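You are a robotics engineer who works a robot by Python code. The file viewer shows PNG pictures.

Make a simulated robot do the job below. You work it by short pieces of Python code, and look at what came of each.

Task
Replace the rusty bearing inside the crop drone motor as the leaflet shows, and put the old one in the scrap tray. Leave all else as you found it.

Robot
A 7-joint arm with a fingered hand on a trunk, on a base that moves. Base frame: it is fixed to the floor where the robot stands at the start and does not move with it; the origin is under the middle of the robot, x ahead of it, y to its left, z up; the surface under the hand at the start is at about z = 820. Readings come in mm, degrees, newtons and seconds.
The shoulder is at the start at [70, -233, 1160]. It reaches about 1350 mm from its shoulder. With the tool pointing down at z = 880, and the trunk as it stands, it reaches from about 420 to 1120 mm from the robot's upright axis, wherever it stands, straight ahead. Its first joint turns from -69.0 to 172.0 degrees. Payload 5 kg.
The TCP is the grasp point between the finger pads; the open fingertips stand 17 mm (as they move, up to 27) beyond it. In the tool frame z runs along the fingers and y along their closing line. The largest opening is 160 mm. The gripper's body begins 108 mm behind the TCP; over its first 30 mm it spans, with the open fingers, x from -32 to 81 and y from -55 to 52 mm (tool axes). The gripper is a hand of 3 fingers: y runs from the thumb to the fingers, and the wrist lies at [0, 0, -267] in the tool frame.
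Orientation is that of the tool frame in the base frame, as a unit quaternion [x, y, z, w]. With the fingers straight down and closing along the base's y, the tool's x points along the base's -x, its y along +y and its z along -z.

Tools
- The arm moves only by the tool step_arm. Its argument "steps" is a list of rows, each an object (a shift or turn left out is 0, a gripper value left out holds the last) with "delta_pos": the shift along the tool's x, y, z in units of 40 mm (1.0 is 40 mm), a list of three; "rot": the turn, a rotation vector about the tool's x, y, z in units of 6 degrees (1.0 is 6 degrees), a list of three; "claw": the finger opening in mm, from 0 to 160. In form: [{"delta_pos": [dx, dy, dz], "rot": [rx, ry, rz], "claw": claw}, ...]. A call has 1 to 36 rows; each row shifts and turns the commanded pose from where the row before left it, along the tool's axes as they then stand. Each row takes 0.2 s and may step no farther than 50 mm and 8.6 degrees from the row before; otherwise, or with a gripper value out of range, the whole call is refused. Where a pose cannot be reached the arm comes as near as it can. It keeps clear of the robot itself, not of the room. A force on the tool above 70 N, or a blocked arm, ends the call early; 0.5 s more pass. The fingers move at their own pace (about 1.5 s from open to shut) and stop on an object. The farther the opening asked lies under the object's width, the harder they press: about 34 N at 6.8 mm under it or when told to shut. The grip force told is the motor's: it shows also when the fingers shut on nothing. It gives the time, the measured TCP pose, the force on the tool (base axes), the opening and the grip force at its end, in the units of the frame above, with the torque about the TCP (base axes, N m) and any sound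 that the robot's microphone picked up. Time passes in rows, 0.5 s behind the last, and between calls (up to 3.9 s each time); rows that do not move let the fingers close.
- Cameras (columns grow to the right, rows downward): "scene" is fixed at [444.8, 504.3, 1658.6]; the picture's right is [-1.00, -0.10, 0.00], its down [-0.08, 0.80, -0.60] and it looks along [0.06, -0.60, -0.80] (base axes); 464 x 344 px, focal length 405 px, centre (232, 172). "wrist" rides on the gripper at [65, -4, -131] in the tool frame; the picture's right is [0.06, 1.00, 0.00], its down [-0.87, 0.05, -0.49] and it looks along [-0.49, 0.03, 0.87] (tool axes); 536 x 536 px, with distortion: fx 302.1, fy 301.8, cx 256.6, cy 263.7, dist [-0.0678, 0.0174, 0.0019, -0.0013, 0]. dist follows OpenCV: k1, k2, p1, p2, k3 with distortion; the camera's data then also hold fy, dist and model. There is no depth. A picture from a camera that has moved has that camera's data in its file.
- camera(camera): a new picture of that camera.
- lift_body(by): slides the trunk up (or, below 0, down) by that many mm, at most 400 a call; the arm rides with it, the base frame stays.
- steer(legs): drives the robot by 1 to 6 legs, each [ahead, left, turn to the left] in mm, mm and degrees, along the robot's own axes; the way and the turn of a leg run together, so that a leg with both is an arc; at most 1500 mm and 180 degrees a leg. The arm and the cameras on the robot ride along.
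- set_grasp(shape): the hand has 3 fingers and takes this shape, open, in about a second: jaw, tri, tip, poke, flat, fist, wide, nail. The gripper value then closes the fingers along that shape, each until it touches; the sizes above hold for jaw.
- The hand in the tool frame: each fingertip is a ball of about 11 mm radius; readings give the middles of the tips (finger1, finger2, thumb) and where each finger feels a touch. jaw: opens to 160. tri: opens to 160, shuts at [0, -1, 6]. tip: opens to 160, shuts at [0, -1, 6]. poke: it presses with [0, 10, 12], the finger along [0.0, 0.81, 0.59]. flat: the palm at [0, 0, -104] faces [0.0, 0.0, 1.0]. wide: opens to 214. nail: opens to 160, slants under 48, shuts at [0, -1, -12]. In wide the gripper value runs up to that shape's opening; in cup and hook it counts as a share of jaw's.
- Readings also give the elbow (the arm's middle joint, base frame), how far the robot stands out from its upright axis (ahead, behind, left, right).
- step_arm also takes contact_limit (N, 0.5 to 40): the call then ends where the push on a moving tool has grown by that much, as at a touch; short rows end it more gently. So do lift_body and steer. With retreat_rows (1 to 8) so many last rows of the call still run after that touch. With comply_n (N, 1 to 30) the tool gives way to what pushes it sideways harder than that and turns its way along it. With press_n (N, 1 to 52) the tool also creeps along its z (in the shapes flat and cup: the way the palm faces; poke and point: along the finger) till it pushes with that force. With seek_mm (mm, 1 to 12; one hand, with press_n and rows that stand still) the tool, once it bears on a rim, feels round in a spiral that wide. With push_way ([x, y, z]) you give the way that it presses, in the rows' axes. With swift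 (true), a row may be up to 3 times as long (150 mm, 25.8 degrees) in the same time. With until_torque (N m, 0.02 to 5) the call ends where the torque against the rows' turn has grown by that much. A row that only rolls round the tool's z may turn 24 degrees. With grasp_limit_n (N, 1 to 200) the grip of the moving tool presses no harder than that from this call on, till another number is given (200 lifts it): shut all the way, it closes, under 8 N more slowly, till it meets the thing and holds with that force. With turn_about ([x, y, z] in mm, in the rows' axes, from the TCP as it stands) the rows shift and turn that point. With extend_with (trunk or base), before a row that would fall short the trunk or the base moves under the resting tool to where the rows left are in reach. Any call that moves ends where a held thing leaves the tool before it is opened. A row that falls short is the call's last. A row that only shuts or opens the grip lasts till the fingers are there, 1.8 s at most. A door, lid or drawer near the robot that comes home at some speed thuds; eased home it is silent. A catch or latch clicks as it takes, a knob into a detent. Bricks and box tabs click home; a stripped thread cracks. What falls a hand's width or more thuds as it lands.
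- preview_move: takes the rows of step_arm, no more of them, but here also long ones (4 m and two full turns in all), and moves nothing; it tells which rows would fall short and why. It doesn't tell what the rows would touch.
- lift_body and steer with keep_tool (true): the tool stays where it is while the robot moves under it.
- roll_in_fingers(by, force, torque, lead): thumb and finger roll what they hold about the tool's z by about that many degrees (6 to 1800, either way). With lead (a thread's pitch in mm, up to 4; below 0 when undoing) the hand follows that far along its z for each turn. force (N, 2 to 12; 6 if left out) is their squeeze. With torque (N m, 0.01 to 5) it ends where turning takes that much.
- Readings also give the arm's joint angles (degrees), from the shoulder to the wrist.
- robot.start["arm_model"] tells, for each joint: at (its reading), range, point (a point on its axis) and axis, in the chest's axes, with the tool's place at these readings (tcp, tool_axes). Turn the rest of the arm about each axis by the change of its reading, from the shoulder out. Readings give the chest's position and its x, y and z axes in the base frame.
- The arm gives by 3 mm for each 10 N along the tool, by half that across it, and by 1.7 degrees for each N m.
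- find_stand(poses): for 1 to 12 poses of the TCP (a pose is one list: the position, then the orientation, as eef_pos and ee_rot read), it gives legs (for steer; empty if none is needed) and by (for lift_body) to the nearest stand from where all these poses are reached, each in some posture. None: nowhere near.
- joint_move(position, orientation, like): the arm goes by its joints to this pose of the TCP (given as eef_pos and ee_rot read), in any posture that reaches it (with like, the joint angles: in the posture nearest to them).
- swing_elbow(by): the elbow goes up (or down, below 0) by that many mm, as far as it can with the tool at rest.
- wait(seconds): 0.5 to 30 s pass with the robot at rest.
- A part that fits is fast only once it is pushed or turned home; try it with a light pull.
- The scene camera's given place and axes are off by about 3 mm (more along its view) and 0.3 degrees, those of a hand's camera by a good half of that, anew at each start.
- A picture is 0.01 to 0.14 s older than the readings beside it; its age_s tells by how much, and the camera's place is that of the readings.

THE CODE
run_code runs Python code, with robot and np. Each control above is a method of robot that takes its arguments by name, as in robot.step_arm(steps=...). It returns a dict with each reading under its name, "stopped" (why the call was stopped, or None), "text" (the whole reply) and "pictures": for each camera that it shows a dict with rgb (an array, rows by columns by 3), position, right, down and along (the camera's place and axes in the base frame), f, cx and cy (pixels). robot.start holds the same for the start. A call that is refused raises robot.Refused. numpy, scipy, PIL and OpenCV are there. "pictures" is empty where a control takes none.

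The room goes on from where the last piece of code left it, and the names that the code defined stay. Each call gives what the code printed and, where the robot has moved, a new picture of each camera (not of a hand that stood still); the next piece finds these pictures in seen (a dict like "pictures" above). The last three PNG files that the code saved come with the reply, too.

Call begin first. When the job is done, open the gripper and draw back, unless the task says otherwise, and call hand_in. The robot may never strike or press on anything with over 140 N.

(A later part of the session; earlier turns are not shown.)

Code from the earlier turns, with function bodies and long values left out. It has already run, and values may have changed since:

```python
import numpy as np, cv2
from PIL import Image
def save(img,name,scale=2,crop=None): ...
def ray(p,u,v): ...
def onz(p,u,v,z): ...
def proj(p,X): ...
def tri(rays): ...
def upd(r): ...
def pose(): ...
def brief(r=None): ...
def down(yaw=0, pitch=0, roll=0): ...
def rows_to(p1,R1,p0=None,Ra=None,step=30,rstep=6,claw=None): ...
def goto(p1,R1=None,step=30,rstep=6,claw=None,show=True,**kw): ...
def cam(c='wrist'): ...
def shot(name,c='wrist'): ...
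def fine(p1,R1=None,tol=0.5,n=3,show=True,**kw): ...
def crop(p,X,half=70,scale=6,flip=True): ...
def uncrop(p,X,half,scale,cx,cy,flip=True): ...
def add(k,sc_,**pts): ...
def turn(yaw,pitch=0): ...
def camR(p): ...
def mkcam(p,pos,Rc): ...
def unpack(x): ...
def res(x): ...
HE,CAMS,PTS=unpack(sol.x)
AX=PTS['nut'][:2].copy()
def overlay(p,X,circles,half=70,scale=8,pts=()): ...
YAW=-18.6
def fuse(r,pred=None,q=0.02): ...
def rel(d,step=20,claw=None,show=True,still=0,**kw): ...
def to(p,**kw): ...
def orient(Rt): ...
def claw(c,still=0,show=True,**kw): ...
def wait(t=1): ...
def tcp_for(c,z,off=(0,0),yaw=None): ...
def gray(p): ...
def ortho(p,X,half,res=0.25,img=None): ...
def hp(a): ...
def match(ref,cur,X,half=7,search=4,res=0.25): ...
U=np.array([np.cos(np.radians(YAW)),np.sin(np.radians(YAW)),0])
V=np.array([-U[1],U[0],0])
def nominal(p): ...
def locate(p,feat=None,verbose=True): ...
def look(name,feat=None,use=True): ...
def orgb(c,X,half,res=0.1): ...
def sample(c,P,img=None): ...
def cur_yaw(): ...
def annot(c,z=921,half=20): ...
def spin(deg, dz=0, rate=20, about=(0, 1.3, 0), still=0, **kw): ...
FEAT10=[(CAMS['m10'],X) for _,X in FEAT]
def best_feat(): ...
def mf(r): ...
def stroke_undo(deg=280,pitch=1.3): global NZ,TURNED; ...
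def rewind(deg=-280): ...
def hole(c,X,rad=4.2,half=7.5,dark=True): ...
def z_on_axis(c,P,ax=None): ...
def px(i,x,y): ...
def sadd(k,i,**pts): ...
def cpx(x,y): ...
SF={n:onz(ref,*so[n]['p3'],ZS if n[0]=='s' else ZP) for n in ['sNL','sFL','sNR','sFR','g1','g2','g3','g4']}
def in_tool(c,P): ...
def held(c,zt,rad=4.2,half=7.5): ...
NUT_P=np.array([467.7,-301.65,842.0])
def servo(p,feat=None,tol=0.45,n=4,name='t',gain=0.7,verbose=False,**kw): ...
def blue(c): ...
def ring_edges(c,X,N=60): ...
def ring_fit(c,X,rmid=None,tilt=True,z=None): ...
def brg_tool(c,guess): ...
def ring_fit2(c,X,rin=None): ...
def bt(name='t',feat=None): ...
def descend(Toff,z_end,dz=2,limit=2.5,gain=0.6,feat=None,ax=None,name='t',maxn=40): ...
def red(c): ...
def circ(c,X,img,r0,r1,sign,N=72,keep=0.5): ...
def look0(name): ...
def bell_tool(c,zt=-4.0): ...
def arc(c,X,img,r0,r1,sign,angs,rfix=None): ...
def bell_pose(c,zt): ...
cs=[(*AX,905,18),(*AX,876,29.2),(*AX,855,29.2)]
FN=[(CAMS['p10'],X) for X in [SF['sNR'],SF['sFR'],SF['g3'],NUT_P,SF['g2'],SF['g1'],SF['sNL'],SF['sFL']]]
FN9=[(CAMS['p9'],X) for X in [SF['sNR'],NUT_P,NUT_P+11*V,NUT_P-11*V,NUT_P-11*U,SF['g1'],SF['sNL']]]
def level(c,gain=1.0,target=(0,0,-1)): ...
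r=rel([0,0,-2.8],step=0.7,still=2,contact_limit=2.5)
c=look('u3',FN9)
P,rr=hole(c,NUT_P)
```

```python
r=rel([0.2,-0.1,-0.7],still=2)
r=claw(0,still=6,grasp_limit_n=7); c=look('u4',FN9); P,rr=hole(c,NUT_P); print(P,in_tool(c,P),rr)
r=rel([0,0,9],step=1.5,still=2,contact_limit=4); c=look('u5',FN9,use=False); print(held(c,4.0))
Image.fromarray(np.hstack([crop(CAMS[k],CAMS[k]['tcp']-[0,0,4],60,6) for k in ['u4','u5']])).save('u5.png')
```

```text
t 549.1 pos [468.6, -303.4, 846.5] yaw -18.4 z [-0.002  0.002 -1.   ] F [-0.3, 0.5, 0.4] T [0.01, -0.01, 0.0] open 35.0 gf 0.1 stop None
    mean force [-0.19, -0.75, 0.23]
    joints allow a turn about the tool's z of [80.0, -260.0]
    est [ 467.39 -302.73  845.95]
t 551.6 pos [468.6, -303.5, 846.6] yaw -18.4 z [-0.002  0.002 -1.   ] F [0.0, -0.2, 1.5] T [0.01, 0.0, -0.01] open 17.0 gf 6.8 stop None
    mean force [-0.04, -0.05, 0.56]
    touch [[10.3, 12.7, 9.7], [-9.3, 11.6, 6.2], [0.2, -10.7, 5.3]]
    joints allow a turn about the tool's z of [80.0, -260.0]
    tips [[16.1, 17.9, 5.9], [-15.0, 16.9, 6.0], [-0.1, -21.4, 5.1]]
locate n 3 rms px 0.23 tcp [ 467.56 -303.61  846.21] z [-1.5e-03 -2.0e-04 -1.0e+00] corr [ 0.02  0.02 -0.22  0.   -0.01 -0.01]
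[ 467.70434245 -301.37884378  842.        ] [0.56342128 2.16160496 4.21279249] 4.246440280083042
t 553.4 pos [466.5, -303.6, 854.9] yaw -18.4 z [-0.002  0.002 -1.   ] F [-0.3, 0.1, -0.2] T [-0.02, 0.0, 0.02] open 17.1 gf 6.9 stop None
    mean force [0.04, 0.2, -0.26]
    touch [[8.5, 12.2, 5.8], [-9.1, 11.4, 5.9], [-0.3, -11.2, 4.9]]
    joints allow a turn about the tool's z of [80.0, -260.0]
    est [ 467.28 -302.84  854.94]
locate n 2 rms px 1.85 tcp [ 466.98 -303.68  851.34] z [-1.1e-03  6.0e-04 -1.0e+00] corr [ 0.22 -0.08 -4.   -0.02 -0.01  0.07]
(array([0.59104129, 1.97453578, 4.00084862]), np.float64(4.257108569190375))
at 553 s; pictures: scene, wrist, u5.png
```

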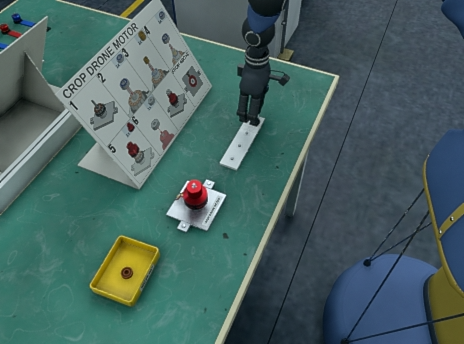

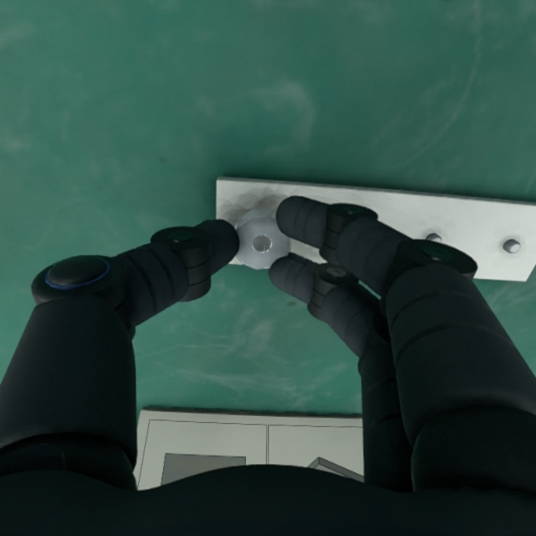

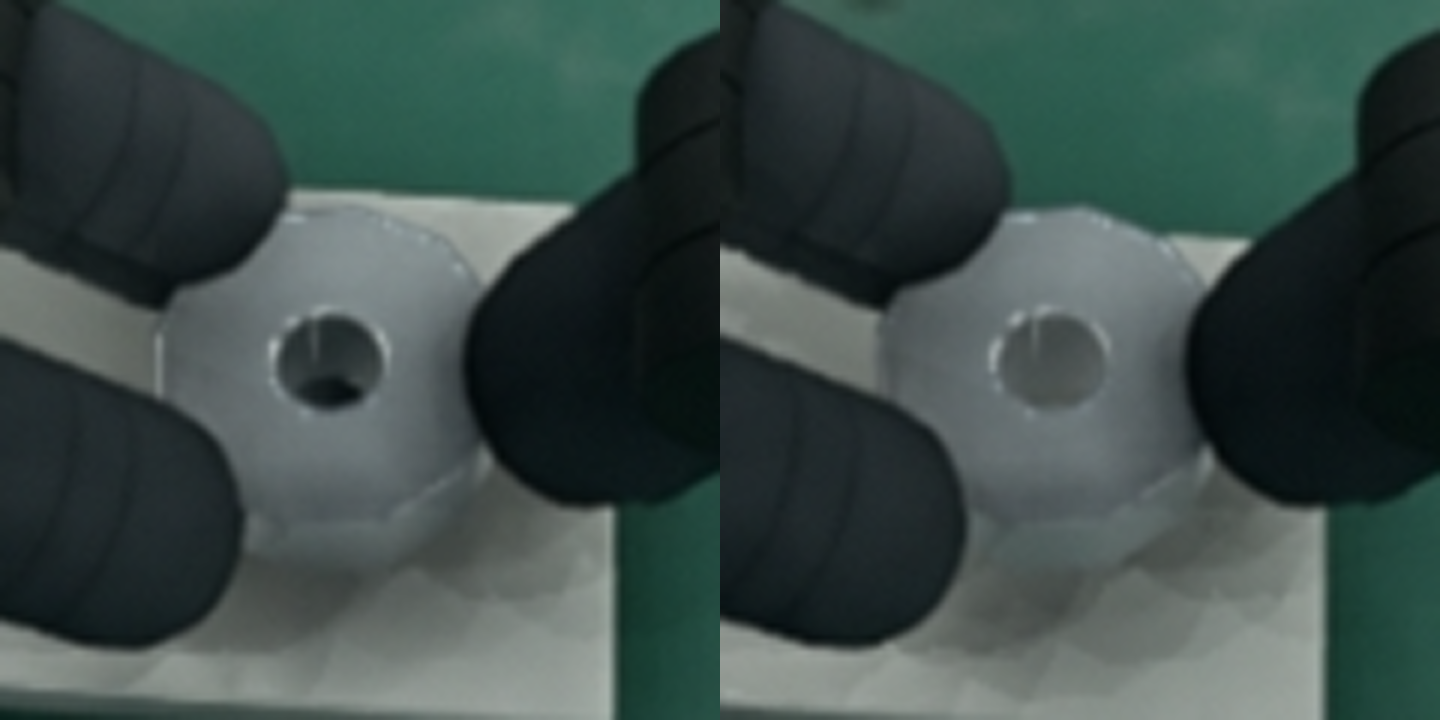

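```python
NT=np.array([0.5,2.0,4.2])
rel([0,0,110],step=10,show=False)
to([588,-10,968],step=20,still=1,show=False)
r=spin(233.6,rate=16,about=(0,0,0)); orient(down(215)); brief()
c=look('v0',best_feat()); print(held(c,4.2))
level(c); c=look('v0',best_feat())
Y=cur_yaw()
c=servo(tcp_for(AX,955,NT[:2],yaw=Y),best_feat(),name='v1',gain=0.5); print(held(c,4.2))
c2=servo(tcp_for(AX,936,NT[:2],yaw=Y),best_feat(),name='v2',gain=0.5,step=5,contact_limit=3); print(held(c2,4.2))
Image.fromarray(np.hstack([overlay(CAMS[k],[*AX,925],[(*AX,913.3,3)],50,7) for k in ['v0','v2']])).save('v.png')
```

```text
t 563.4 pos [589.2, -9.5, 968.0] yaw -145.2 z [ 0.003  0.003 -1.   ] F [0.2, 0.4, -0.1] T [-0.01, -0.05, 0.0] open 17.2 gf 7.6 stop None
    touch [[8.7, 13.0, 6.0], [-8.3, 11.6, 5.4], [-0.2, -11.0, 4.9]]
    joints allow a turn about the tool's z of [300.0, -50.0]
locate n 8 rms px 0.05 tcp [590.45  -9.8  967.47] z [ 0.0039  0.0014 -1.    ] corr [ 0.59 -0.33 -0.07 -0.04 -0.06 -0.04]
(array([-0.0945392 ,  2.18113455,  4.20057117]), np.float64(4.108524463152973))
locate n 8 rms px 0.05 tcp [590.52 -10.27 967.42] z [-0.006  -0.0065 -1.    ] corr [ 0.4  -0.93 -0.24 -0.11 -0.08 -0.02]
servo tcp [587.13  -8.06 955.52] err [-0.79 -0.12 -0.52] n 8 z [-0.0064 -0.0058 -1.    ] F [ 0.  -0.7 -0.4] None
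(array([0.14993614, 2.94923552, 4.20058328]), np.float64(4.382921586247211))
servo tcp [586.7   -8.24 935.81] err [-0.36  0.06  0.19] n 8 z [-0.0063 -0.0061 -1.    ] F [ 0.  -0.2 -0.5] None
(array([0.36389031, 2.61463608, 4.19871003]), np.float64(4.36180947511525))
at 569 s; pictures: scene, wrist, v.png
```

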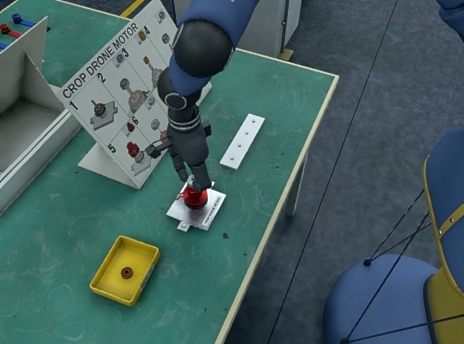

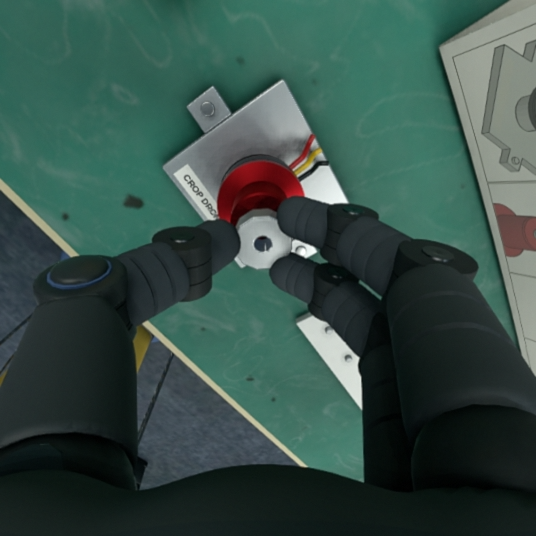

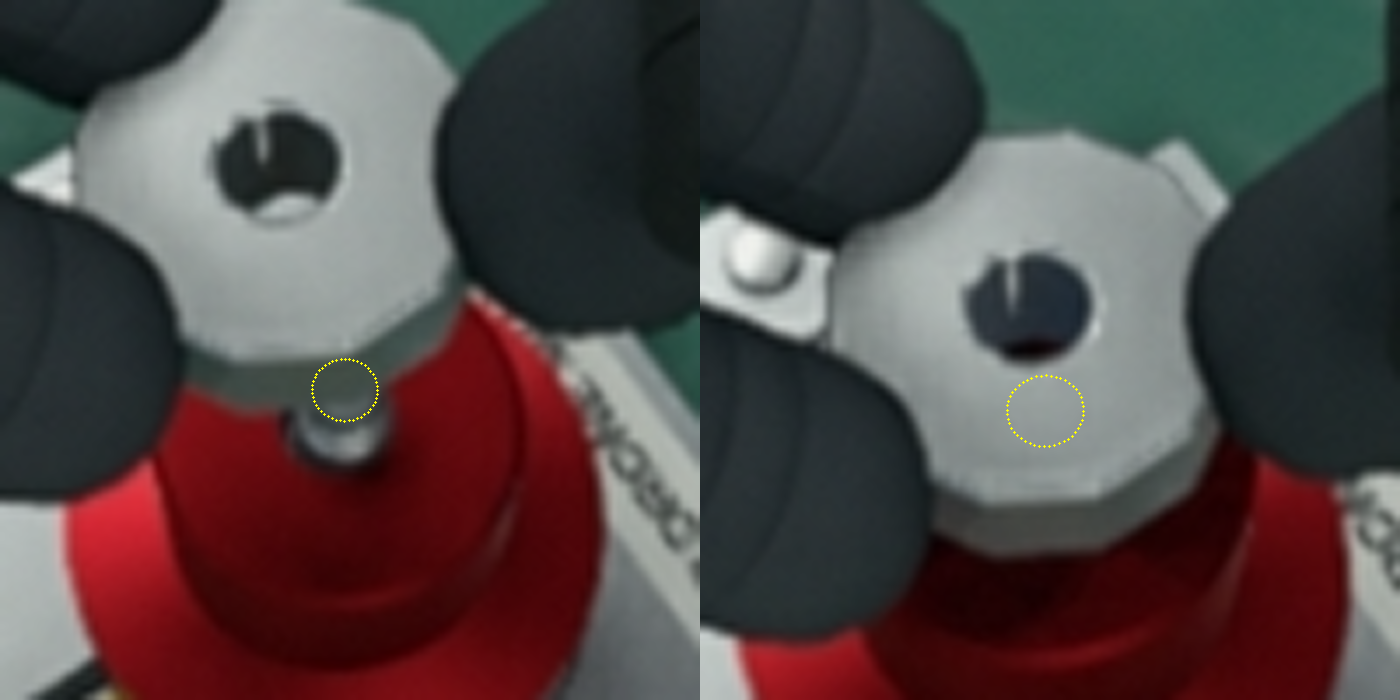

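```python
level(c2,gain=0.5)
NB=np.array([0.4,2.2,19.2])
c=descend(NB,929,dz=1.2,limit=2.5,gain=0.45,feat=best_feat(),name='v3',maxn=25); print(held(c,4.2),c['Rt'].apply([0,0,1]))
wait(0.5)
Image.fromarray(overlay(c,[*AX,925],[(*AX,926.3,15)],50,7)).save('v3.png')
```

```text
z 935.88 err [-0.24 -0.34] n 8 F [ 0.6 -0.4 -0.6] open 16.5 
z 933.86 err [0.72 0.03] n 8 F [ 0.4  -0.17 -0.56] open 16.5 
z 933.83 err [-0.13 -0.08] n 8 F [ 0.03  0.06 -0.39] open 16.5 
z 932.50 err [ 0.46 -0.13] n 8 F [ 0.53  0.76 -0.31] open 16.5 
z 931.83 err [-0.24  0.03] n 8 F [-0.01  0.12 -0.3 ] open 16.4 
z 930.93 err [-0.07  0.03] n 8 F [-0.41  1.04 -2.3 ] open 16.5 stopped in row 4: the force on
(array([0.67559229, 2.28111734, 4.19850589]), np.float64(4.299331935393304)) [ 6.06565016e-04  5.15147471e-03 -9.99986547e-01]
t 575.1 pos [585.3, -9.5, 931.3] yaw -145.2 z [-0.001  0.004 -1.   ] F [-0.7, 2.0, -1.8] T [0.0, 0.0, 0.0] open 16.3 gf 6.8 stop None
    mean force [0.06, 1.45, -1.72]
    touch [[8.5, 11.6, 6.8], [-8.9, 10.3, 6.0], [-0.2, -11.9, 4.6]]
at 575 s; pictures: scene, wrist, v3.png
```

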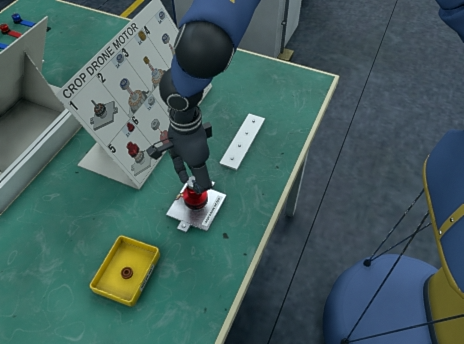

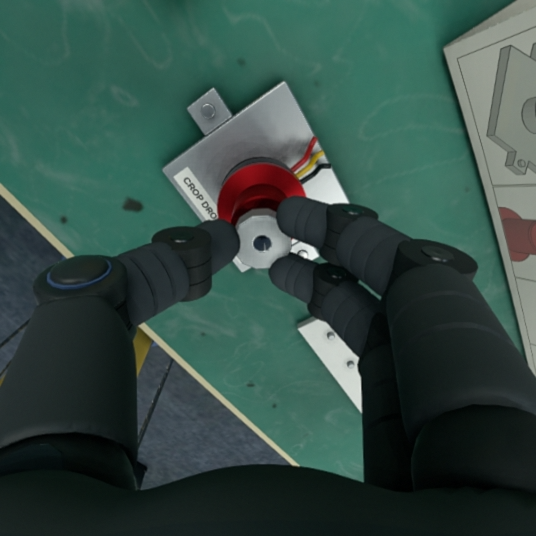

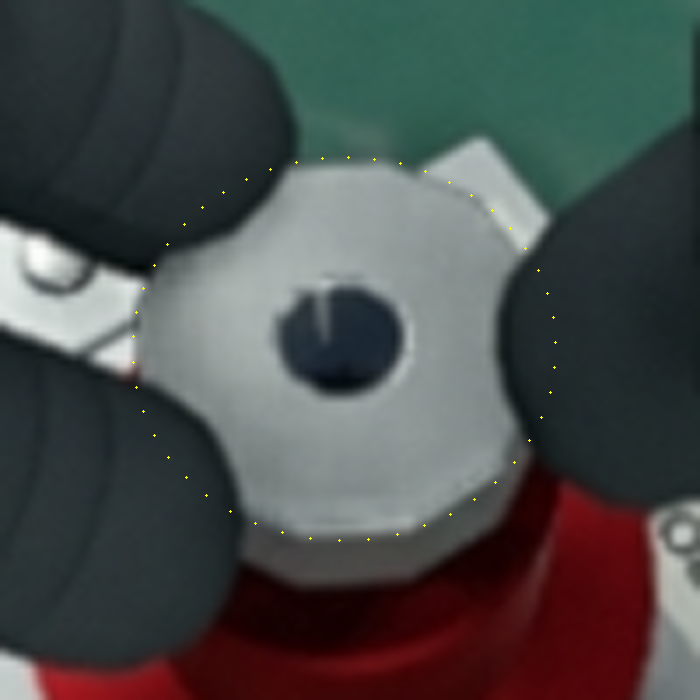

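```python
r=rel([0,0.15,-0.9],step=0.5,still=2)
NZ=926.3; SCREWED=0
def nutz(c,guess):
    P,rr=hole(c,[*AX,guess]); return z_on_axis(c,P)
for i in range(4):
    r=spin(-70,dz=-1.25*70/360,rate=7,about=(0.4,2.1,0),still=2,until_torque=0.15); brief(r); SCREWED+=70
    c=look('w%d'%i,best_feat()); print('   nut z',np.round(nutz(c,NZ),2))
    if r['stopped']: break
Image.fromarray(np.hstack([annot(CAMS['w%d'%j],926) for j in range(i+1)])).save('ww.png')
```

```text
t 576.0 pos [585.3, -9.4, 931.1] yaw -145.2 z [ 0.001  0.004 -1.   ] F [0.4, 1.5, 1.4] T [-0.07, -0.02, -0.01] open 16.5 gf 7.1 stop None
    mean force [-0.31, 0.95, 0.03]
    touch [[8.5, 12.4, 5.7], [-9.0, 10.3, 6.4], [-0.5, -11.7, 5.5]]
    joints allow a turn about the tool's z of [300.0, -50.0]
    est [586.25  -8.1  930.15]
t 578.5 pos [588.8, -8.1, 932.0] yaw 144.7 z [ 0.002  0.008 -1.   ] F [1.6, 0.4, 1.4] T [-0.04, 0.0, -0.01] open 16.5 gf 6.6 stop None
    mean force [-0.07, 0.02, 0.23]
    touch [[9.2, 11.9, 5.6], [-9.3, 11.4, 6.0], [0.5, -9.7, 5.1]]
    joints allow a turn about the tool's z of [230.0, -120.0]
locate n 7 rms px 0.07 tcp [589.11  -7.21 930.01] z [ 0.0029  0.0043 -1.    ] corr [-0.17  0.01 -0.97 -0.01  0.02 -0.04]
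   nut z [ 9.2534e+02 -1.4000e-01]
t 581.0 pos [589.1, -9.4, 929.6] yaw 74.7 z [-0.     0.007 -1.   ] F [1.8, -0.2, -0.6] T [0.03, 0.02, 0.01] open 16.5 gf 7.0 stop None
    mean force [2.06, 0.35, 0.94]
    touch [[8.3, 11.8, 5.6], [-8.5, 10.8, 6.5], [-0.3, -11.5, 5.1]]
    joints allow a turn about the tool's z of [160.0, -190.0]
locate n 8 rms px 0.13 tcp [589.86  -9.81 929.91] z [ 9.0e-04  4.5e-03 -1.0e+00] corr [ 0.09 -0.41  0.03 -0.08 -0.03 -0.01]
   nut z [9.2548e+02 1.1000e-01]
t 583.5 pos [588.1, -12.6, 930.4] yaw 4.7 z [ 0.002  0.006 -1.   ] F [0.4, -0.1, -0.4] T [0.01, 0.0, 0.05] open 16.9 gf 7.4 stop None
    mean force [0.71, 0.35, 0.63]
    touch [[9.2, 11.7, 5.7], [-8.9, 10.6, 5.5], [-0.2, -11.2, 3.7]]
    joints allow a turn about the tool's z of [90.0, -260.0]
locate n 11 rms px 0.14 tcp [588.22 -12.   929.42] z [ 0.0013  0.0066 -1.    ] corr [ 0.24  0.26 -0.49  0.14 -0.01  0.02]
   nut z [ 9.2509e+02 -4.0000e-02]
t 586.0 pos [583.8, -10.1, 930.6] yaw -65.2 z [ 0.     0.004 -1.   ] F [-0.4, 1.9, -0.7] T [0.01, 0.0, 0.0] open 16.8 gf 6.7 stop None
    mean force [1.04, 0.03, 0.2]
    touch [[8.4, 12.6, 6.4], [-8.8, 11.2, 6.2], [-0.3, -10.3, 5.2]]
    joints allow a turn about the tool's z of [20.0, -330.0]
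locate n 12 rms px 0.08 tcp [585.52 -10.5  929.48] z [ 0.001   0.0053 -1.    ] corr [ 1.19 -0.38 -0.97 -0.01 -0.04 -0.09]
   nut z [9.2462e+02 1.2000e-01]
at 586 s; pictures: scene, wrist, ww.png
```

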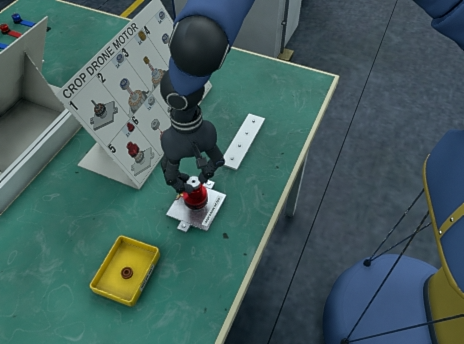

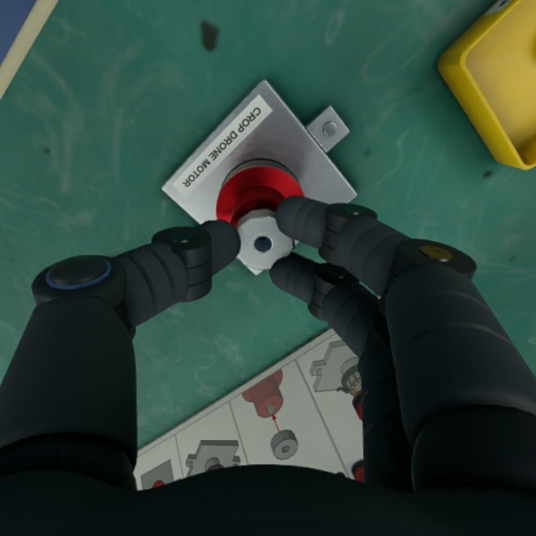

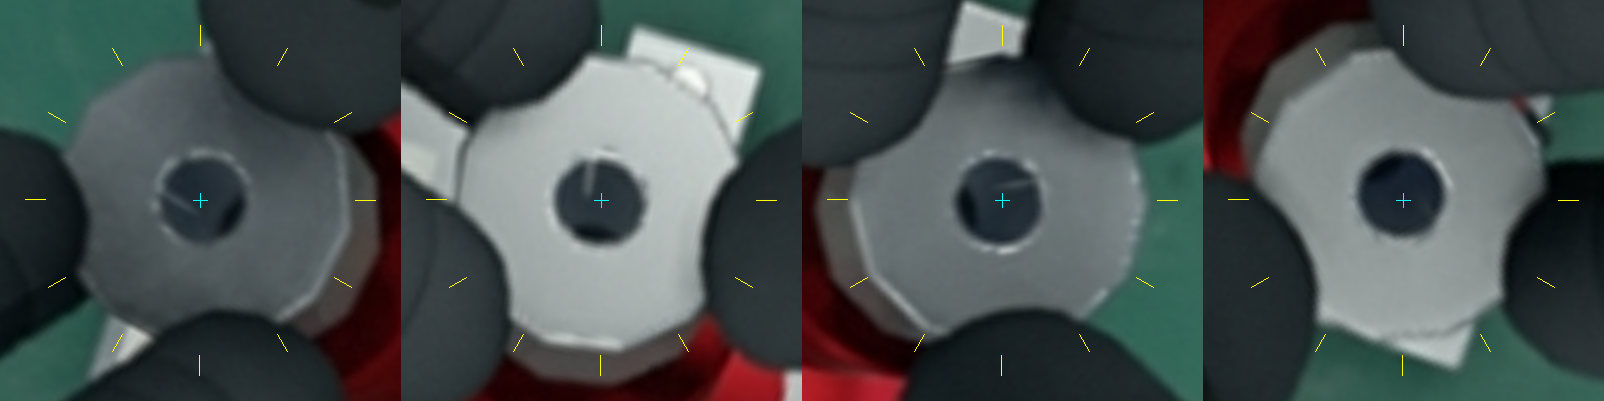

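```python
r=rel([0,0,2],step=1,still=3); taken=mf(r)[2]<-1.5
r=rel([0,0,-1.8],step=1,still=1,show=False); print('taken',taken)
NZ=924.9
def stroke_do(grip=8,tq=0.15,deg=280):
    global NZ,SCREWED
    claw(44,show=False)
    d=(215-cur_yaw())%360
    spin(d,rate=20,about=(0,0,0)); orient(down(215))
    look('t',best_feat())
    c=servo(tcp_for(AX,NZ+3.0,(0.3,1.5),yaw=cur_yaw()),best_feat(),name='x0',gain=0.5,n=3); print('   nut z',np.round(nutz(c,NZ),2))
    r=claw(0,still=6,grasp_limit_n=grip,show=False)
    ims=[annot(c,NZ)]
    for i in range(4):
        y0=cur_yaw()
        r=spin(-deg/4,dz=-1.25*deg/4/360,rate=7,about=(0.3,1.5,0),still=2,until_torque=tq); brief(r)
        dd=(y0-cur_yaw())%360; SCREWED+=dd; NZ-=1.25*dd/360
        c=look('x1',best_feat()); print('   nut z',np.round(nutz(c,NZ),2),'model',round(NZ,2))
        if i in(1,3) or r['stopped']: ims.append(annot(c,NZ))
        if r['stopped']: break
    return r,ims
if taken:
    out=[]
    for k in range(2):
        r,ims=stroke_do(); out.append(np.hstack((ims+[ims[0]*0]*2)[:3]))
        if r['stopped']: break
    print(SCREWED,NZ); Image.fromarray(np.vstack(out)).save('x.png')
```

```text
t 587.1 pos [585.0, -10.6, 930.3] yaw -65.1 z [-0.     0.007 -1.   ] F [-0.1, 0.2, -5.1] T [-0.01, 0.01, 0.02] open 16.6 gf 6.9 stop None
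    mean force [0.49, 0.3, -5.32]
    touch [[8.6, 12.4, 5.7], [-9.8, 12.0, 6.7], [-0.6, -9.6, 6.8]]
    joints allow a turn about the tool's z of [20.0, -330.0]
    est [585.46 -10.51 931.36]
taken True
locate n 10 rms px 0.12 tcp [585.81 -11.17 930.44] z [ 6.2e-03  4.0e-04 -1.0e+00] corr [ 1.2  -0.02  0.06 -0.   -0.1  -0.02]
servo tcp [587.36  -8.98 927.47] err [-0.58  0.49  0.43] n 9 z [ 6.5e-03  3.0e-04 -1.0e+00] F [-0.1 -0.1  0.4] None
   nut z [9.25e+02 2.10e-01]
t 600.4 pos [588.2, -8.1, 927.5] yaw 144.8 z [ 0.001 -0.003 -1.   ] F [-0.4, 1.9, -0.1] T [-0.01, -0.02, 0.03] open 14.4 gf 7.7 stop None
    mean force [0.21, 0.92, -0.09]
    touch [[10.4, 10.2, 5.7], [-8.5, 10.1, 5.5], [-0.8, -12.2, 4.5]]
    joints allow a turn about the tool's z of [230.0, -120.0]
locate n 7 rms px 0.11 tcp [588.73  -8.19 926.71] z [ 9.0e-04 -5.4e-03 -1.0e+00] corr [ 0.06 -0.13 -0.03 -0.06 -0.02 -0.06]
   nut z [ 9.2391e+02 -2.4000e-01] model 924.66
t 603.4 pos [588.8, -11.1, 926.6] yaw 74.9 z [ 0.006 -0.001 -1.   ] F [0.1, 0.3, -2.6] T [-0.01, 0.03, 0.03] open 16.2 gf 8.1 stop None
    mean force [0.59, 0.43, -0.5]
    touch [[10.6, 11.0, 6.3], [-7.9, 10.0, 5.2], [-0.6, -10.7, 4.1]]
    joints allow a turn about the tool's z of [160.0, -190.0]
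locate n 8 rms px 0.11 tcp [589.54  -9.92 926.91] z [ 6.7e-03  9.0e-04 -1.0e+00] corr [ 0.2   0.47 -0.28  0.03 -0.02 -0.04]
   nut z [9.2424e+02 7.0000e-02] model 924.41
t 605.8 pos [587.8, -11.0, 926.1] yaw 4.8 z [ 0.004  0.002 -1.   ] F [2.1, -0.2, -3.2] T [0.03, -0.02, 0.04] open 16.3 gf 8.0 stop None
    mean force [0.48, -0.23, -2.78]
    touch [[8.5, 10.7, 5.7], [-8.9, 9.3, 6.0], [0.2, -10.5, 4.2]]
    joints allow a turn about the tool's z of [90.0, -260.0]
locate n 11 rms px 0.16 tcp [588.05 -11.44 926.75] z [ 0.0034  0.0032 -1.    ] corr [ 0.31 -0.58  0.34 -0.01 -0.02  0.08]
   nut z [ 9.2375e+02 -7.0000e-02] model 924.17
t 608.3 pos [586.1, -11.5, 927.3] yaw -65.4 z [ 0.002 -0.001 -1.   ] F [-3.6, 0.3, -0.8] T [0.02, -0.03, 0.03] open 16.4 gf 7.9 stop None
    mean force [-3.54, 0.82, -0.32]
    touch [[8.7, 11.2, 6.1], [-8.9, 10.4, 6.3], [0.0, -10.9, 4.1]]
    joints allow a turn about the tool's z of [20.0, -330.0]
locate n 12 rms px 0.09 tcp [586.29 -10.51 926.85] z [ 0.0015  0.0019 -1.    ] corr [ 0.08 -0.16 -0.29 -0.03  0.05 -0.17]
   nut z [9.2391e+02 3.0000e-02] model 923.93
locate n 9 rms px 0.11 tcp [587.48 -10.27 927.22] z [ 9.e-04 -4.e-04 -1.e+00] corr [ 0.49 -0.13  0.34 -0.01 -0.04 -0.03]
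servo tcp [586.59  -8.79 927.18] err [ 0.19  0.31 -0.25] n 8 z [ 3.1e-03  2.0e-04 -1.0e+00] F [0.2 0.4 1. ] None
   nut z [9.2418e+02 1.3000e-01]
t 620.6 pos [587.7, -8.7, 926.3] yaw 144.7 z [ 0.004  0.001 -1.   ] F [0.6, 3.1, -0.3] T [0.04, 0.0, 0.07] open 15.9 gf 8.1 stop None
    mean force [-0.4, 3.07, 0.13]
    touch [[10.0, 10.9, 6.1], [-8.6, 10.2, 5.0], [-1.2, -12.1, 5.4]]
    joints allow a turn about the tool's z of [230.0, -120.0]
locate n 7 rms px 0.13 tcp [588.18  -7.86 926.07] z [ 0.0049 -0.0011 -1.    ] corr [ 0.14 -0.12 -0.39 -0.05 -0.01 -0.11]
   nut z [ 9.2319e+02 -1.6000e-01] model 923.68
t 623.1 pos [589.3, -10.7, 926.7] yaw 74.9 z [ 0.001 -0.004 -1.   ] F [1.1, 3.5, -0.8] T [0.0, 0.03, 0.02] open 15.9 gf 8.1 stop None
    mean force [0.25, 4.11, 0.24]
    touch [[10.6, 10.6, 6.3], [-9.1, 11.4, 6.3], [-0.8, -10.8, 5.1]]
    joints allow a turn about the tool's z of [160.0, -190.0]
locate n 8 rms px 0.15 tcp [589.71  -9.89 926.49] z [ 0.0014 -0.0035 -1.    ] corr [ 0.14  0.   -0.09  0.01 -0.03 -0.06]
   nut z [9.2335e+02 4.0000e-02] model 923.44
t 625.6 pos [587.4, -11.1, 927.6] yaw 4.7 z [ 0.004 -0.002 -1.   ] F [2.1, 0.8, 0.5] T [0.03, -0.02, 0.03] open 16.2 gf 8.3 stop None
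    mean force [3.15, -0.07, -0.18]
    touch [[9.5, 10.9, 5.9], [-9.3, 10.8, 6.1], [0.2, -11.0, 4.7]]
    joints allow a turn about the tool's z of [90.0, -260.0]
locate n 11 rms px 0.15 tcp [588.1  -11.84 926.05] z [ 5.8e-03 -5.0e-04 -1.0e+00] corr [ 0.33 -0.35 -0.7   0.01  0.    0.06]
   nut z [ 9.2286e+02 -5.0000e-02] model 923.2
t 628.8 pos [586.9, -11.1, 927.1] yaw -65.0 z [-0.002  0.001 -1.   ] F [-0.5, 0.9, -0.5] T [0.01, 0.02, 0.02] open 15.7 gf 5.7 stop None
    mean force [-0.44, -0.01, -0.07]
    touch [[9.5, 11.0, 5.8], [-9.3, 10.2, 7.3], [0.2, -10.7, 4.7]]
    joints allow a turn about the tool's z of [20.0, -330.0]
locate n 12 rms px 0.07 tcp [586.49 -10.73 926.74] z [-0.0019  0.002  -1.    ] corr [ 0.17  0.3  -0.34  0.04 -0.01 -0.1 ]
   nut z [9.2315e+02 2.3000e-01] model 922.96
840.1214582791176 922.9551338254196
at 629 s; pictures: scene, wrist, x.png
```

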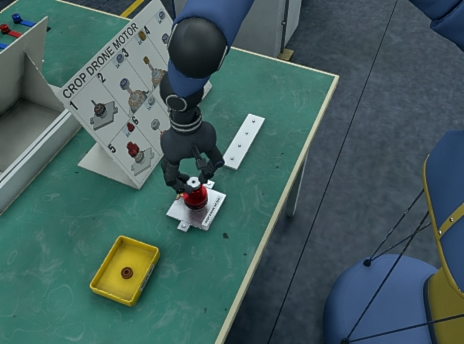

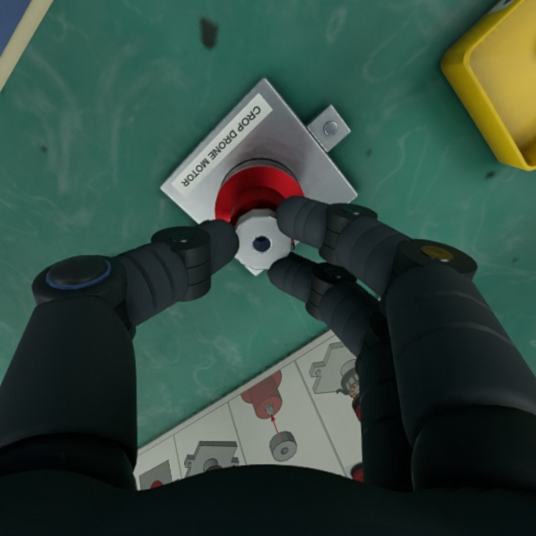

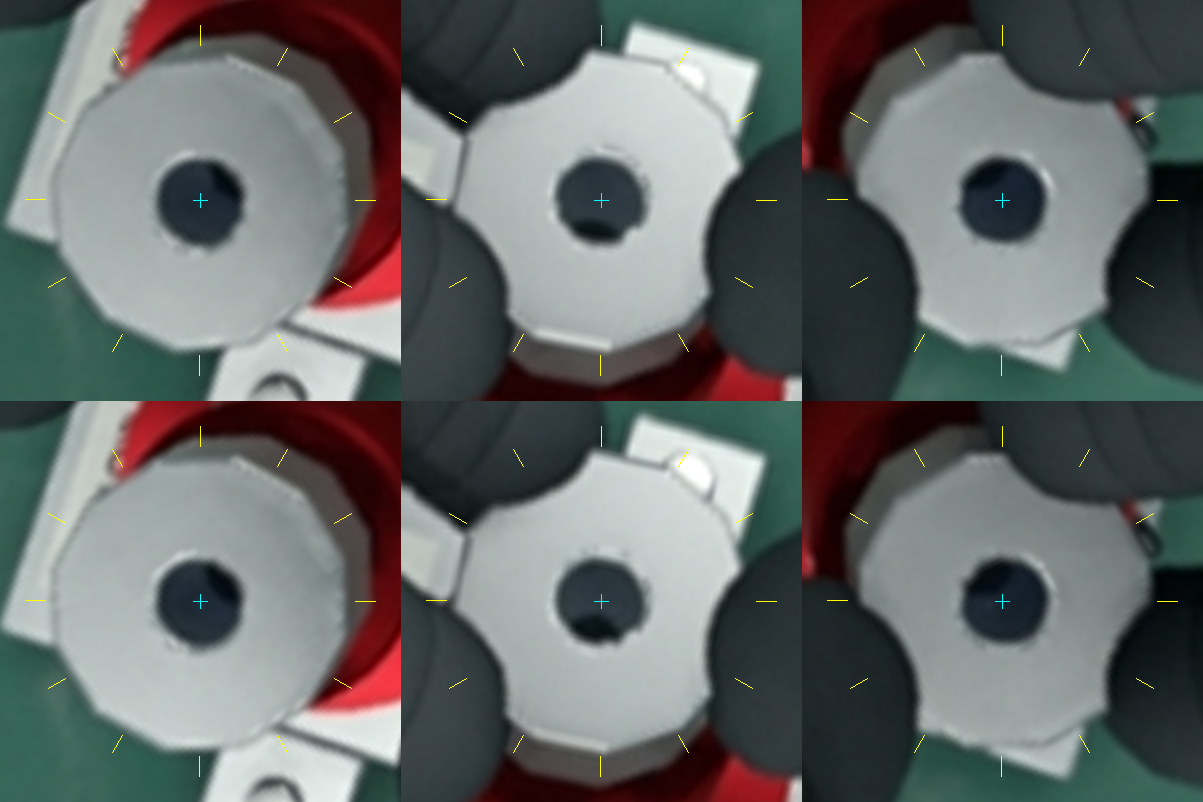

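```python
out=[]
for k in range(2):
    r,ims=stroke_do(); out.append(np.hstack((ims+[ims[0]*0]*2)[:3]))
    if r['stopped']: break
print(SCREWED,NZ); Image.fromarray(np.vstack(out)).save('x2.png')
```

```text
locate n 10 rms px 0.12 tcp [586.53 -11.42 927.9 ] z [ 0.0015 -0.0048 -1.    ] corr [ 0.97 -0.76  0.5  -0.03 -0.04  0.08]
servo tcp [585.98  -8.62 925.67] err [0.81 0.14 0.28] n 8 z [ 0.0022 -0.0046 -1.    ] F [ 0.1 -0.1  0.3] None
   nut z [9.2314e+02 2.1000e-01]
t 641.7 pos [587.1, -7.6, 925.6] yaw 144.8 z [ 0.004 -0.001 -1.   ] F [0.1, 1.9, 0.6] T [0.02, 0.0, 0.04] open 16.4 gf 8.0 stop None
    mean force [-0.16, 2.61, -0.18]
    touch [[10.3, 10.7, 6.3], [-6.9, 10.0, 5.5], [-1.0, -11.7, 5.3]]
    joints allow a turn about the tool's z of [230.0, -120.0]
locate n 7 rms px 0.14 tcp [588.28  -7.69 925.2 ] z [ 0.0023 -0.0017 -1.    ] corr [ 0.27 -0.89 -0.9  -0.18 -0.04 -0.04]
   nut z [ 9.2254e+02 -2.0000e-01] model 922.71
t 644.2 pos [589.1, -8.7, 926.3] yaw 74.6 z [ 0.007  0.    -1.   ] F [2.3, -0.2, 1.1] T [0.02, 0.0, 0.02] open 17.0 gf 8.9 stop None
    mean force [1.85, 0.61, 0.06]
    touch [[8.6, 11.3, 6.6], [-8.9, 10.0, 5.3], [0.1, -10.9, 4.9]]
    joints allow a turn about the tool's z of [160.0, -190.0]
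locate n 8 rms px 0.12 tcp [589.2   -9.7  925.69] z [ 0.0074 -0.0014 -1.    ] corr [-0.24 -0.14 -0.32 -0.    0.04 -0.18]
   nut z [9.227e+02 1.700e-01] model 922.47
t 646.7 pos [587.6, -10.8, 925.5] yaw 4.7 z [ 0.004 -0.002 -1.   ] F [1.2, 1.0, 0.6] T [0.0, -0.03, 0.01] open 17.1 gf 7.8 stop None
    mean force [1.63, 0.63, -0.17]
    touch [[9.0, 10.5, 5.4], [-9.5, 10.9, 6.2], [0.1, -11.3, 4.6]]
    joints allow a turn about the tool's z of [90.0, -260.0]
locate n 11 rms px 0.16 tcp [588.12 -11.55 924.86] z [ 0.0038 -0.0024 -1.    ] corr [ 0.4  -0.18 -0.34  0.04 -0.    0.04]
   nut z [9.2205e+02 5.0000e-02] model 922.23
t 649.2 pos [585.6, -11.6, 923.7] yaw -65.5 z [ 0.009 -0.001 -1.   ] F [-0.7, -0.3, -0.1] T [-0.01, 0.01, 0.01] open 17.1 gf 7.8 stop None
    mean force [-0.12, 0.32, 0.13]
    touch [[8.7, 11.2, 5.5], [-9.2, 11.1, 6.6], [-0.3, -11.1, 5.1]]
    joints allow a turn about the tool's z of [20.0, -330.0]
locate n 12 rms px 0.09 tcp [585.75 -10.31 924.77] z [ 0.0084 -0.0013 -1.    ] corr [ 0.23  0.02  0.55  0.01  0.01 -0.16]
   nut z [9.2188e+02 9.0000e-02] model 921.98
locate n 9 rms px 0.13 tcp [586.06 -10.81 925.07] z [ 0.0023 -0.0015 -1.    ] corr [ 0.16 -0.29  0.69 -0.1   0.03 -0.05]
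servo tcp [586.56  -8.65 925.08] err [ 0.22  0.17 -0.1 ] n 8 z [ 4.8e-03 -1.0e-04 -1.0e+00] F [0.  0.3 0.4] None
   nut z [9.2246e+02 1.8000e-01]
t 661.2 pos [588.8, -8.7, 925.7] yaw 145.4 z [ 0.001  0.002 -1.   ] F [0.1, 0.0, 0.5] T [-0.02, 0.02, 0.02] open 15.3 gf 5.7 stop None
    mean force [-0.4, 0.71, 0.55]
    touch [[10.2, 10.7, 6.8], [-7.1, 11.0, 6.3], [-1.2, -11.2, 5.3]]
    joints allow a turn about the tool's z of [230.0, -120.0]
locate n 7 rms px 0.15 tcp [589.26  -7.79 924.8 ] z [ 7.0e-04  2.6e-03 -1.0e+00] corr [-0.2   0.05 -0.88 -0.06  0.01 -0.15]
   nut z [ 9.212e+02 -2.000e-02] model 921.74
t 663.6 pos [589.7, -10.7, 925.7] yaw 75.0 z [ 0.002 -0.006 -1.   ] F [2.0, 1.5, 0.5] T [0.02, 0.02, 0.03] open 15.4 gf 8.1 stop None
    mean force [2.33, 0.57, 0.39]
    touch [[10.7, 10.9, 7.8], [-8.8, 11.2, 5.1], [-0.7, -10.9, 4.9]]
    joints allow a turn about the tool's z of [160.0, -190.0]
locate n 7 rms px 0.11 tcp [589.4  -10.18 924.92] z [ 0.0035 -0.0044 -1.    ] corr [-0.54 -0.55 -0.32 -0.09  0.05  0.  ]
   nut z [9.2144e+02 6.0000e-02] model 921.5
t 666.3 pos [587.4, -11.3, 925.2] yaw 5.2 z [ 0.002  0.    -1.   ] F [-1.1, -0.7, 0.1] T [-0.05, 0.01, 0.01] open 14.1 gf 7.9 stop None
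    mean force [-1.8, -0.26, 0.42]
    touch [[9.9, 10.9, 6.7], [-9.4, 11.2, 6.3], [-0.2, -10.7, 4.6]]
    joints allow a turn about the tool's z of [90.0, -260.0]
locate n 11 rms px 0.17 tcp [588.22 -11.88 924.51] z [ 0.0015  0.0017 -1.    ] corr [ 0.5  -0.5  -0.24  0.01 -0.01  0.06]
   nut z [ 9.21e+02 -1.00e-02] model 921.25
t 668.8 pos [585.4, -9.9, 925.5] yaw -65.1 z [-0.001  0.003 -1.   ] F [-3.9, 0.4, -0.4] T [-0.01, 0.0, 0.03] open 14.3 gf 8.1 stop None
    mean force [-4.06, 0.87, -0.04]
    touch [[8.5, 11.4, 6.7], [-9.1, 9.4, 5.7], [0.1, -11.0, 5.0]]
    joints allow a turn about the tool's z of [20.0, -330.0]
locate n 12 rms px 0.09 tcp [586.53 -10.2  924.75] z [-0.0019  0.002  -1.    ] corr [ 1.15 -0.28 -0.31 -0.01 -0.02  0.02]
   nut z [9.2082e+02 3.0000e-02] model 921.01
1400.1828354817912 921.010476265688
at 669 s; pictures: scene, wrist, x2.png
```

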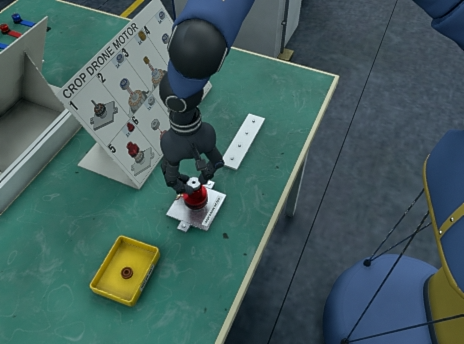

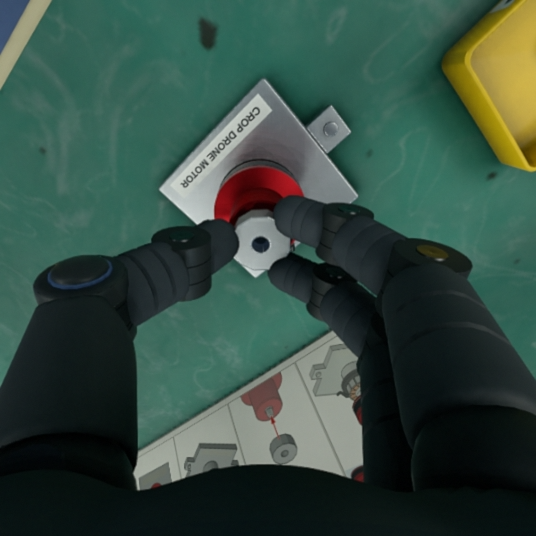

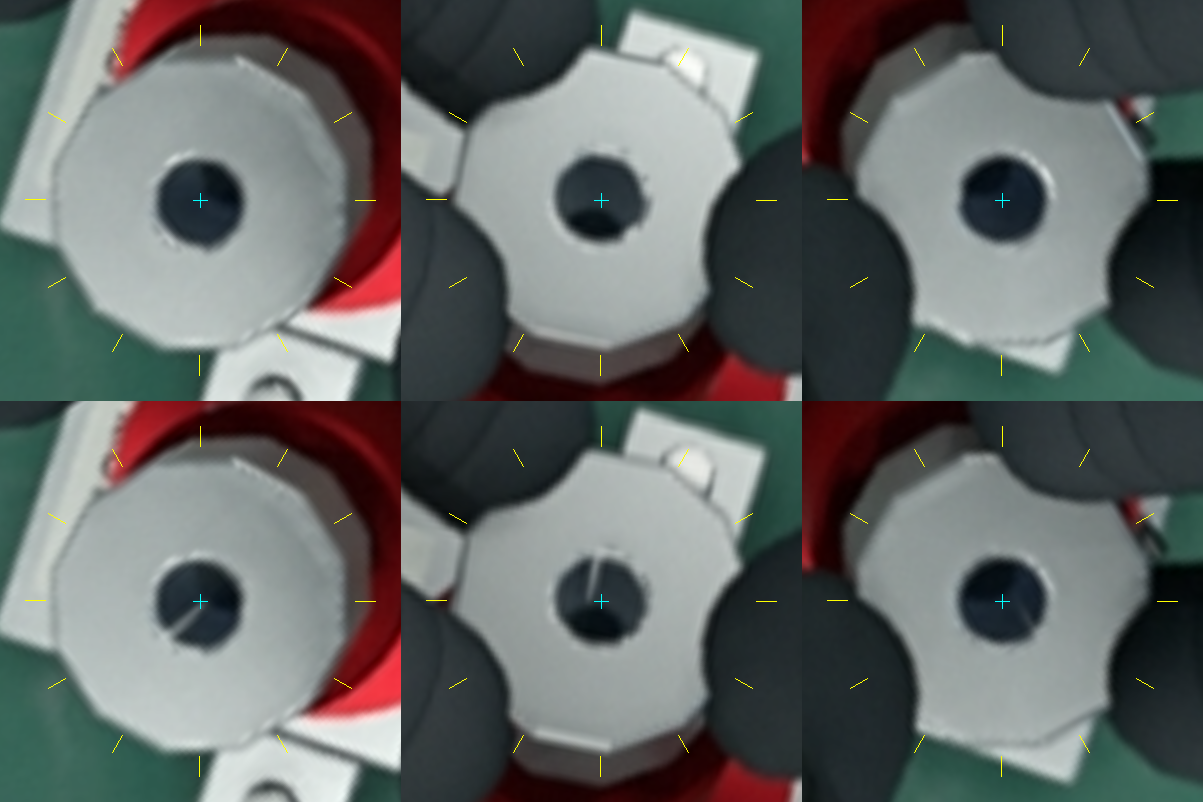

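```python
claw(44,show=False)
spin((190-cur_yaw())%360,rate=20,about=(0,0,0)); orient(down(190))
look('t',best_feat())
c=servo(tcp_for(AX,924.3,(0.3,1.4),yaw=cur_yaw()),best_feat(),name='x0',gain=0.5,n=3); print('   nut z',np.round(nutz(c,NZ),2))
r=claw(0,still=8,grasp_limit_n=18)
ims=[annot(c,920.7)]
for i in range(11):
    y0=cur_yaw()
    r=spin(-20,dz=-0.07,rate=4,about=(0.3,1.4,0),still=0,until_torque=0.2)
    dd=(y0-cur_yaw())%360; SCREWED+=dd
    c=look('x1',best_feat()); print('yaw %.1f'%cur_yaw(),'T',r['wrist_torque'],'F',r['contact_force'],'open',r['opening'],r['stopped'],'nut z',np.round(nutz(c,920.7),2)); ims.append(annot(c,920.7))
    if r['stopped'] or r['wrist_torque'][2]>0.2: break
def grid(ims,n=4):
    ims=list(ims)
    while len(ims)%n: ims.append(ims[0]*0)
    return np.vstack([np.hstack(ims[i:i+n]) for i in range(0,len(ims),n)])
Image.fromarray(grid(ims)).save('x3.png')
```

```text
locate n 8 rms px 0.06 tcp [587.39 -10.86 925.12] z [ 5.4e-03 -2.0e-04 -1.0e+00] corr [ 0.09 -0.03 -0.14 -0.02 -0.02 -0.04]
servo tcp [587.78  -8.32 924.28] err [-0.42  0.11  0.02] n 8 z [ 0.0069  0.001  -1.    ] F [ 0.6  1.  -0.5] None
   nut z [9.2069e+02 2.1000e-01]
t 678.5 pos [587.3, -7.3, 924.3] yaw -170.1 z [ 0.006 -0.001 -1.   ] F [0.1, 0.8, 0.6] T [-0.04, -0.02, 0.01] open 16.5 gf 12.9 stop None
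    mean force [0.43, 0.01, 0.05]
    touch [[7.9, 12.9, 4.8], [-11.1, 10.1, 5.7], [1.9, -12.2, 5.2]]
    joints allow a turn about the tool's z of [280.0, -80.0]
    tips [[14.8, 16.2, 5.8], [-14.1, 17.5, 5.8], [-0.9, -20.6, 5.5]]
locate n 4 rms px 0.09 tcp [588.14  -7.38 923.89] z [ 7.e-04  8.e-04 -1.e+00] corr [ 0.12 -0.38 -0.42 -0.09 -0.04 -0.02]
yaw 170.0 T [-0.06, -0.02, 0.1] F [2.9, -2.2, 0.8] open 16.1 None nut z [ 9.2062e+02 -1.5000e-01]
locate n 7 rms px 0.06 tcp [588.72  -7.81 923.6 ] z [ 5.1e-03 -1.0e-04 -1.0e+00] corr [-0.21 -0.29 -0.61 -0.05  0.02  0.03]
yaw 150.0 T [-0.01, -0.03, 0.06] F [1.0, 0.0, 0.0] open 16.2 None nut z [ 9.2043e+02 -1.6000e-01]
locate n 6 rms px 0.09 tcp [589.15  -8.6  924.08] z [ 0.0024  0.0037 -1.    ] corr [-0.17  0.28  0.31  0.05  0.05  0.04]
yaw 129.8 T [-0.04, 0.03, 0.14] F [1.3, 0.4, -0.6] open 16.9 None nut z [9.2068e+02 1.4000e-01]
locate n 7 rms px 0.12 tcp [589.53  -9.15 923.99] z [ 3.e-04  4.e-03 -1.e+00] corr [-0.03 -0.23  0.15 -0.02 -0.02  0.03]
yaw 110.4 T [-0.05, 0.01, 0.29] F [0.8, 0.2, 0.6] open 16.7 None nut z [9.2068e+02 1.0000e-01]
at 684 s; pictures: scene, wrist, x3.png
```

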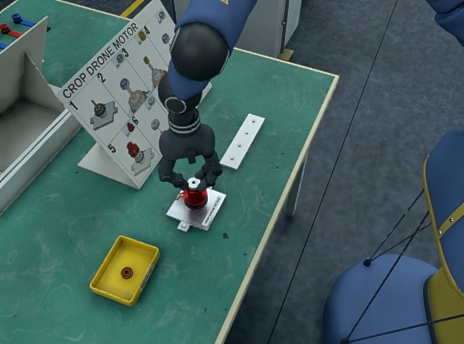

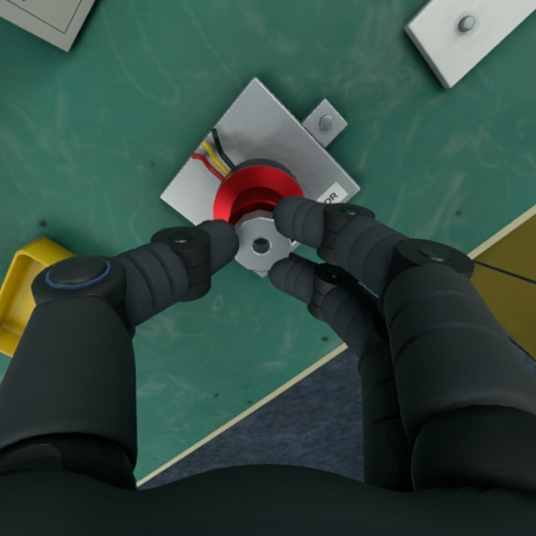

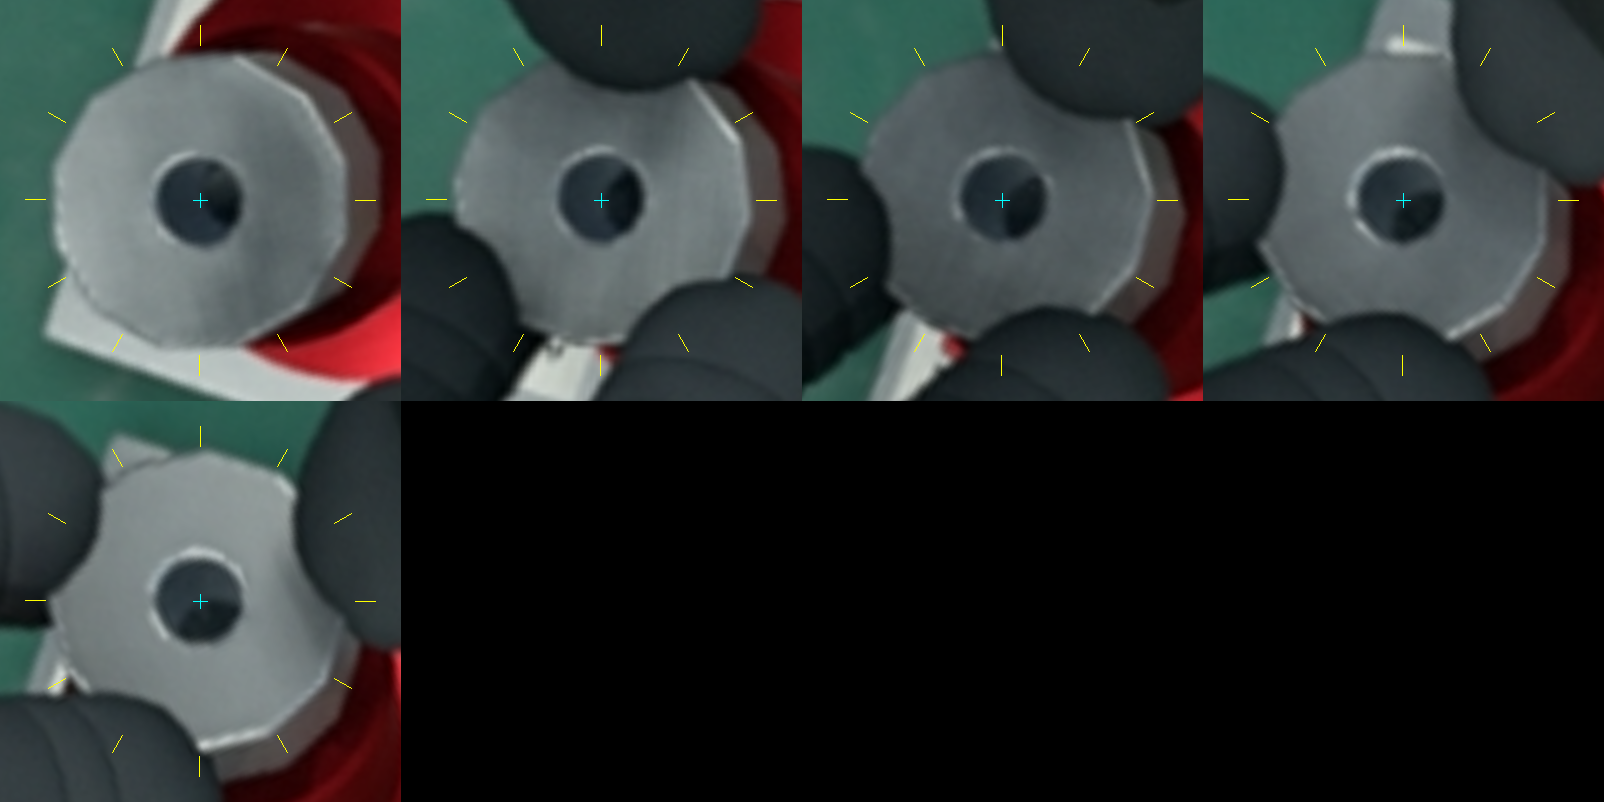

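```python
def tq(n=4):
    return np.mean([upd(robot.wait(seconds=0.5))['wrist_torque'][2] for i in range(n)])
print('now',tq())
ims=[annot(c,920.7)]
for i in range(3):
    r=spin(-4,rate=2,about=(0.3,1.4,0),until_torque=0.2); t=(r['wrist_torque'][2]+2*tq(2))/3
    c=look('x1',best_feat()); print('yaw %.1f'%cur_yaw(),'T',r['wrist_torque'][2],round(t,3),r['stopped'],[k for k in r if 'sound' in k or 'hear' in k]); ims.append(annot(c,920.7))
    if r['stopped'] or t>0.35: break
Image.fromarray(grid(ims)).save('x4.png')
```

```text
now 0.3225
locate n 6 rms px 0.10 tcp [589.36  -9.4  924.56] z [ 0.0063  0.0036 -1.    ] corr [-0.1  -0.36  0.12 -0.05 -0.01 -0.03]
yaw 106.4 T 0.35 0.327 None []
locate n 6 rms px 0.07 tcp [589.32  -9.55 924.79] z [ 0.0027  0.0038 -1.    ] corr [-0.24 -0.24  0.07 -0.03  0.01  0.03]
yaw 102.2 T 0.4 0.37 None []
at 689 s; pictures: scene, wrist, x4.png
```

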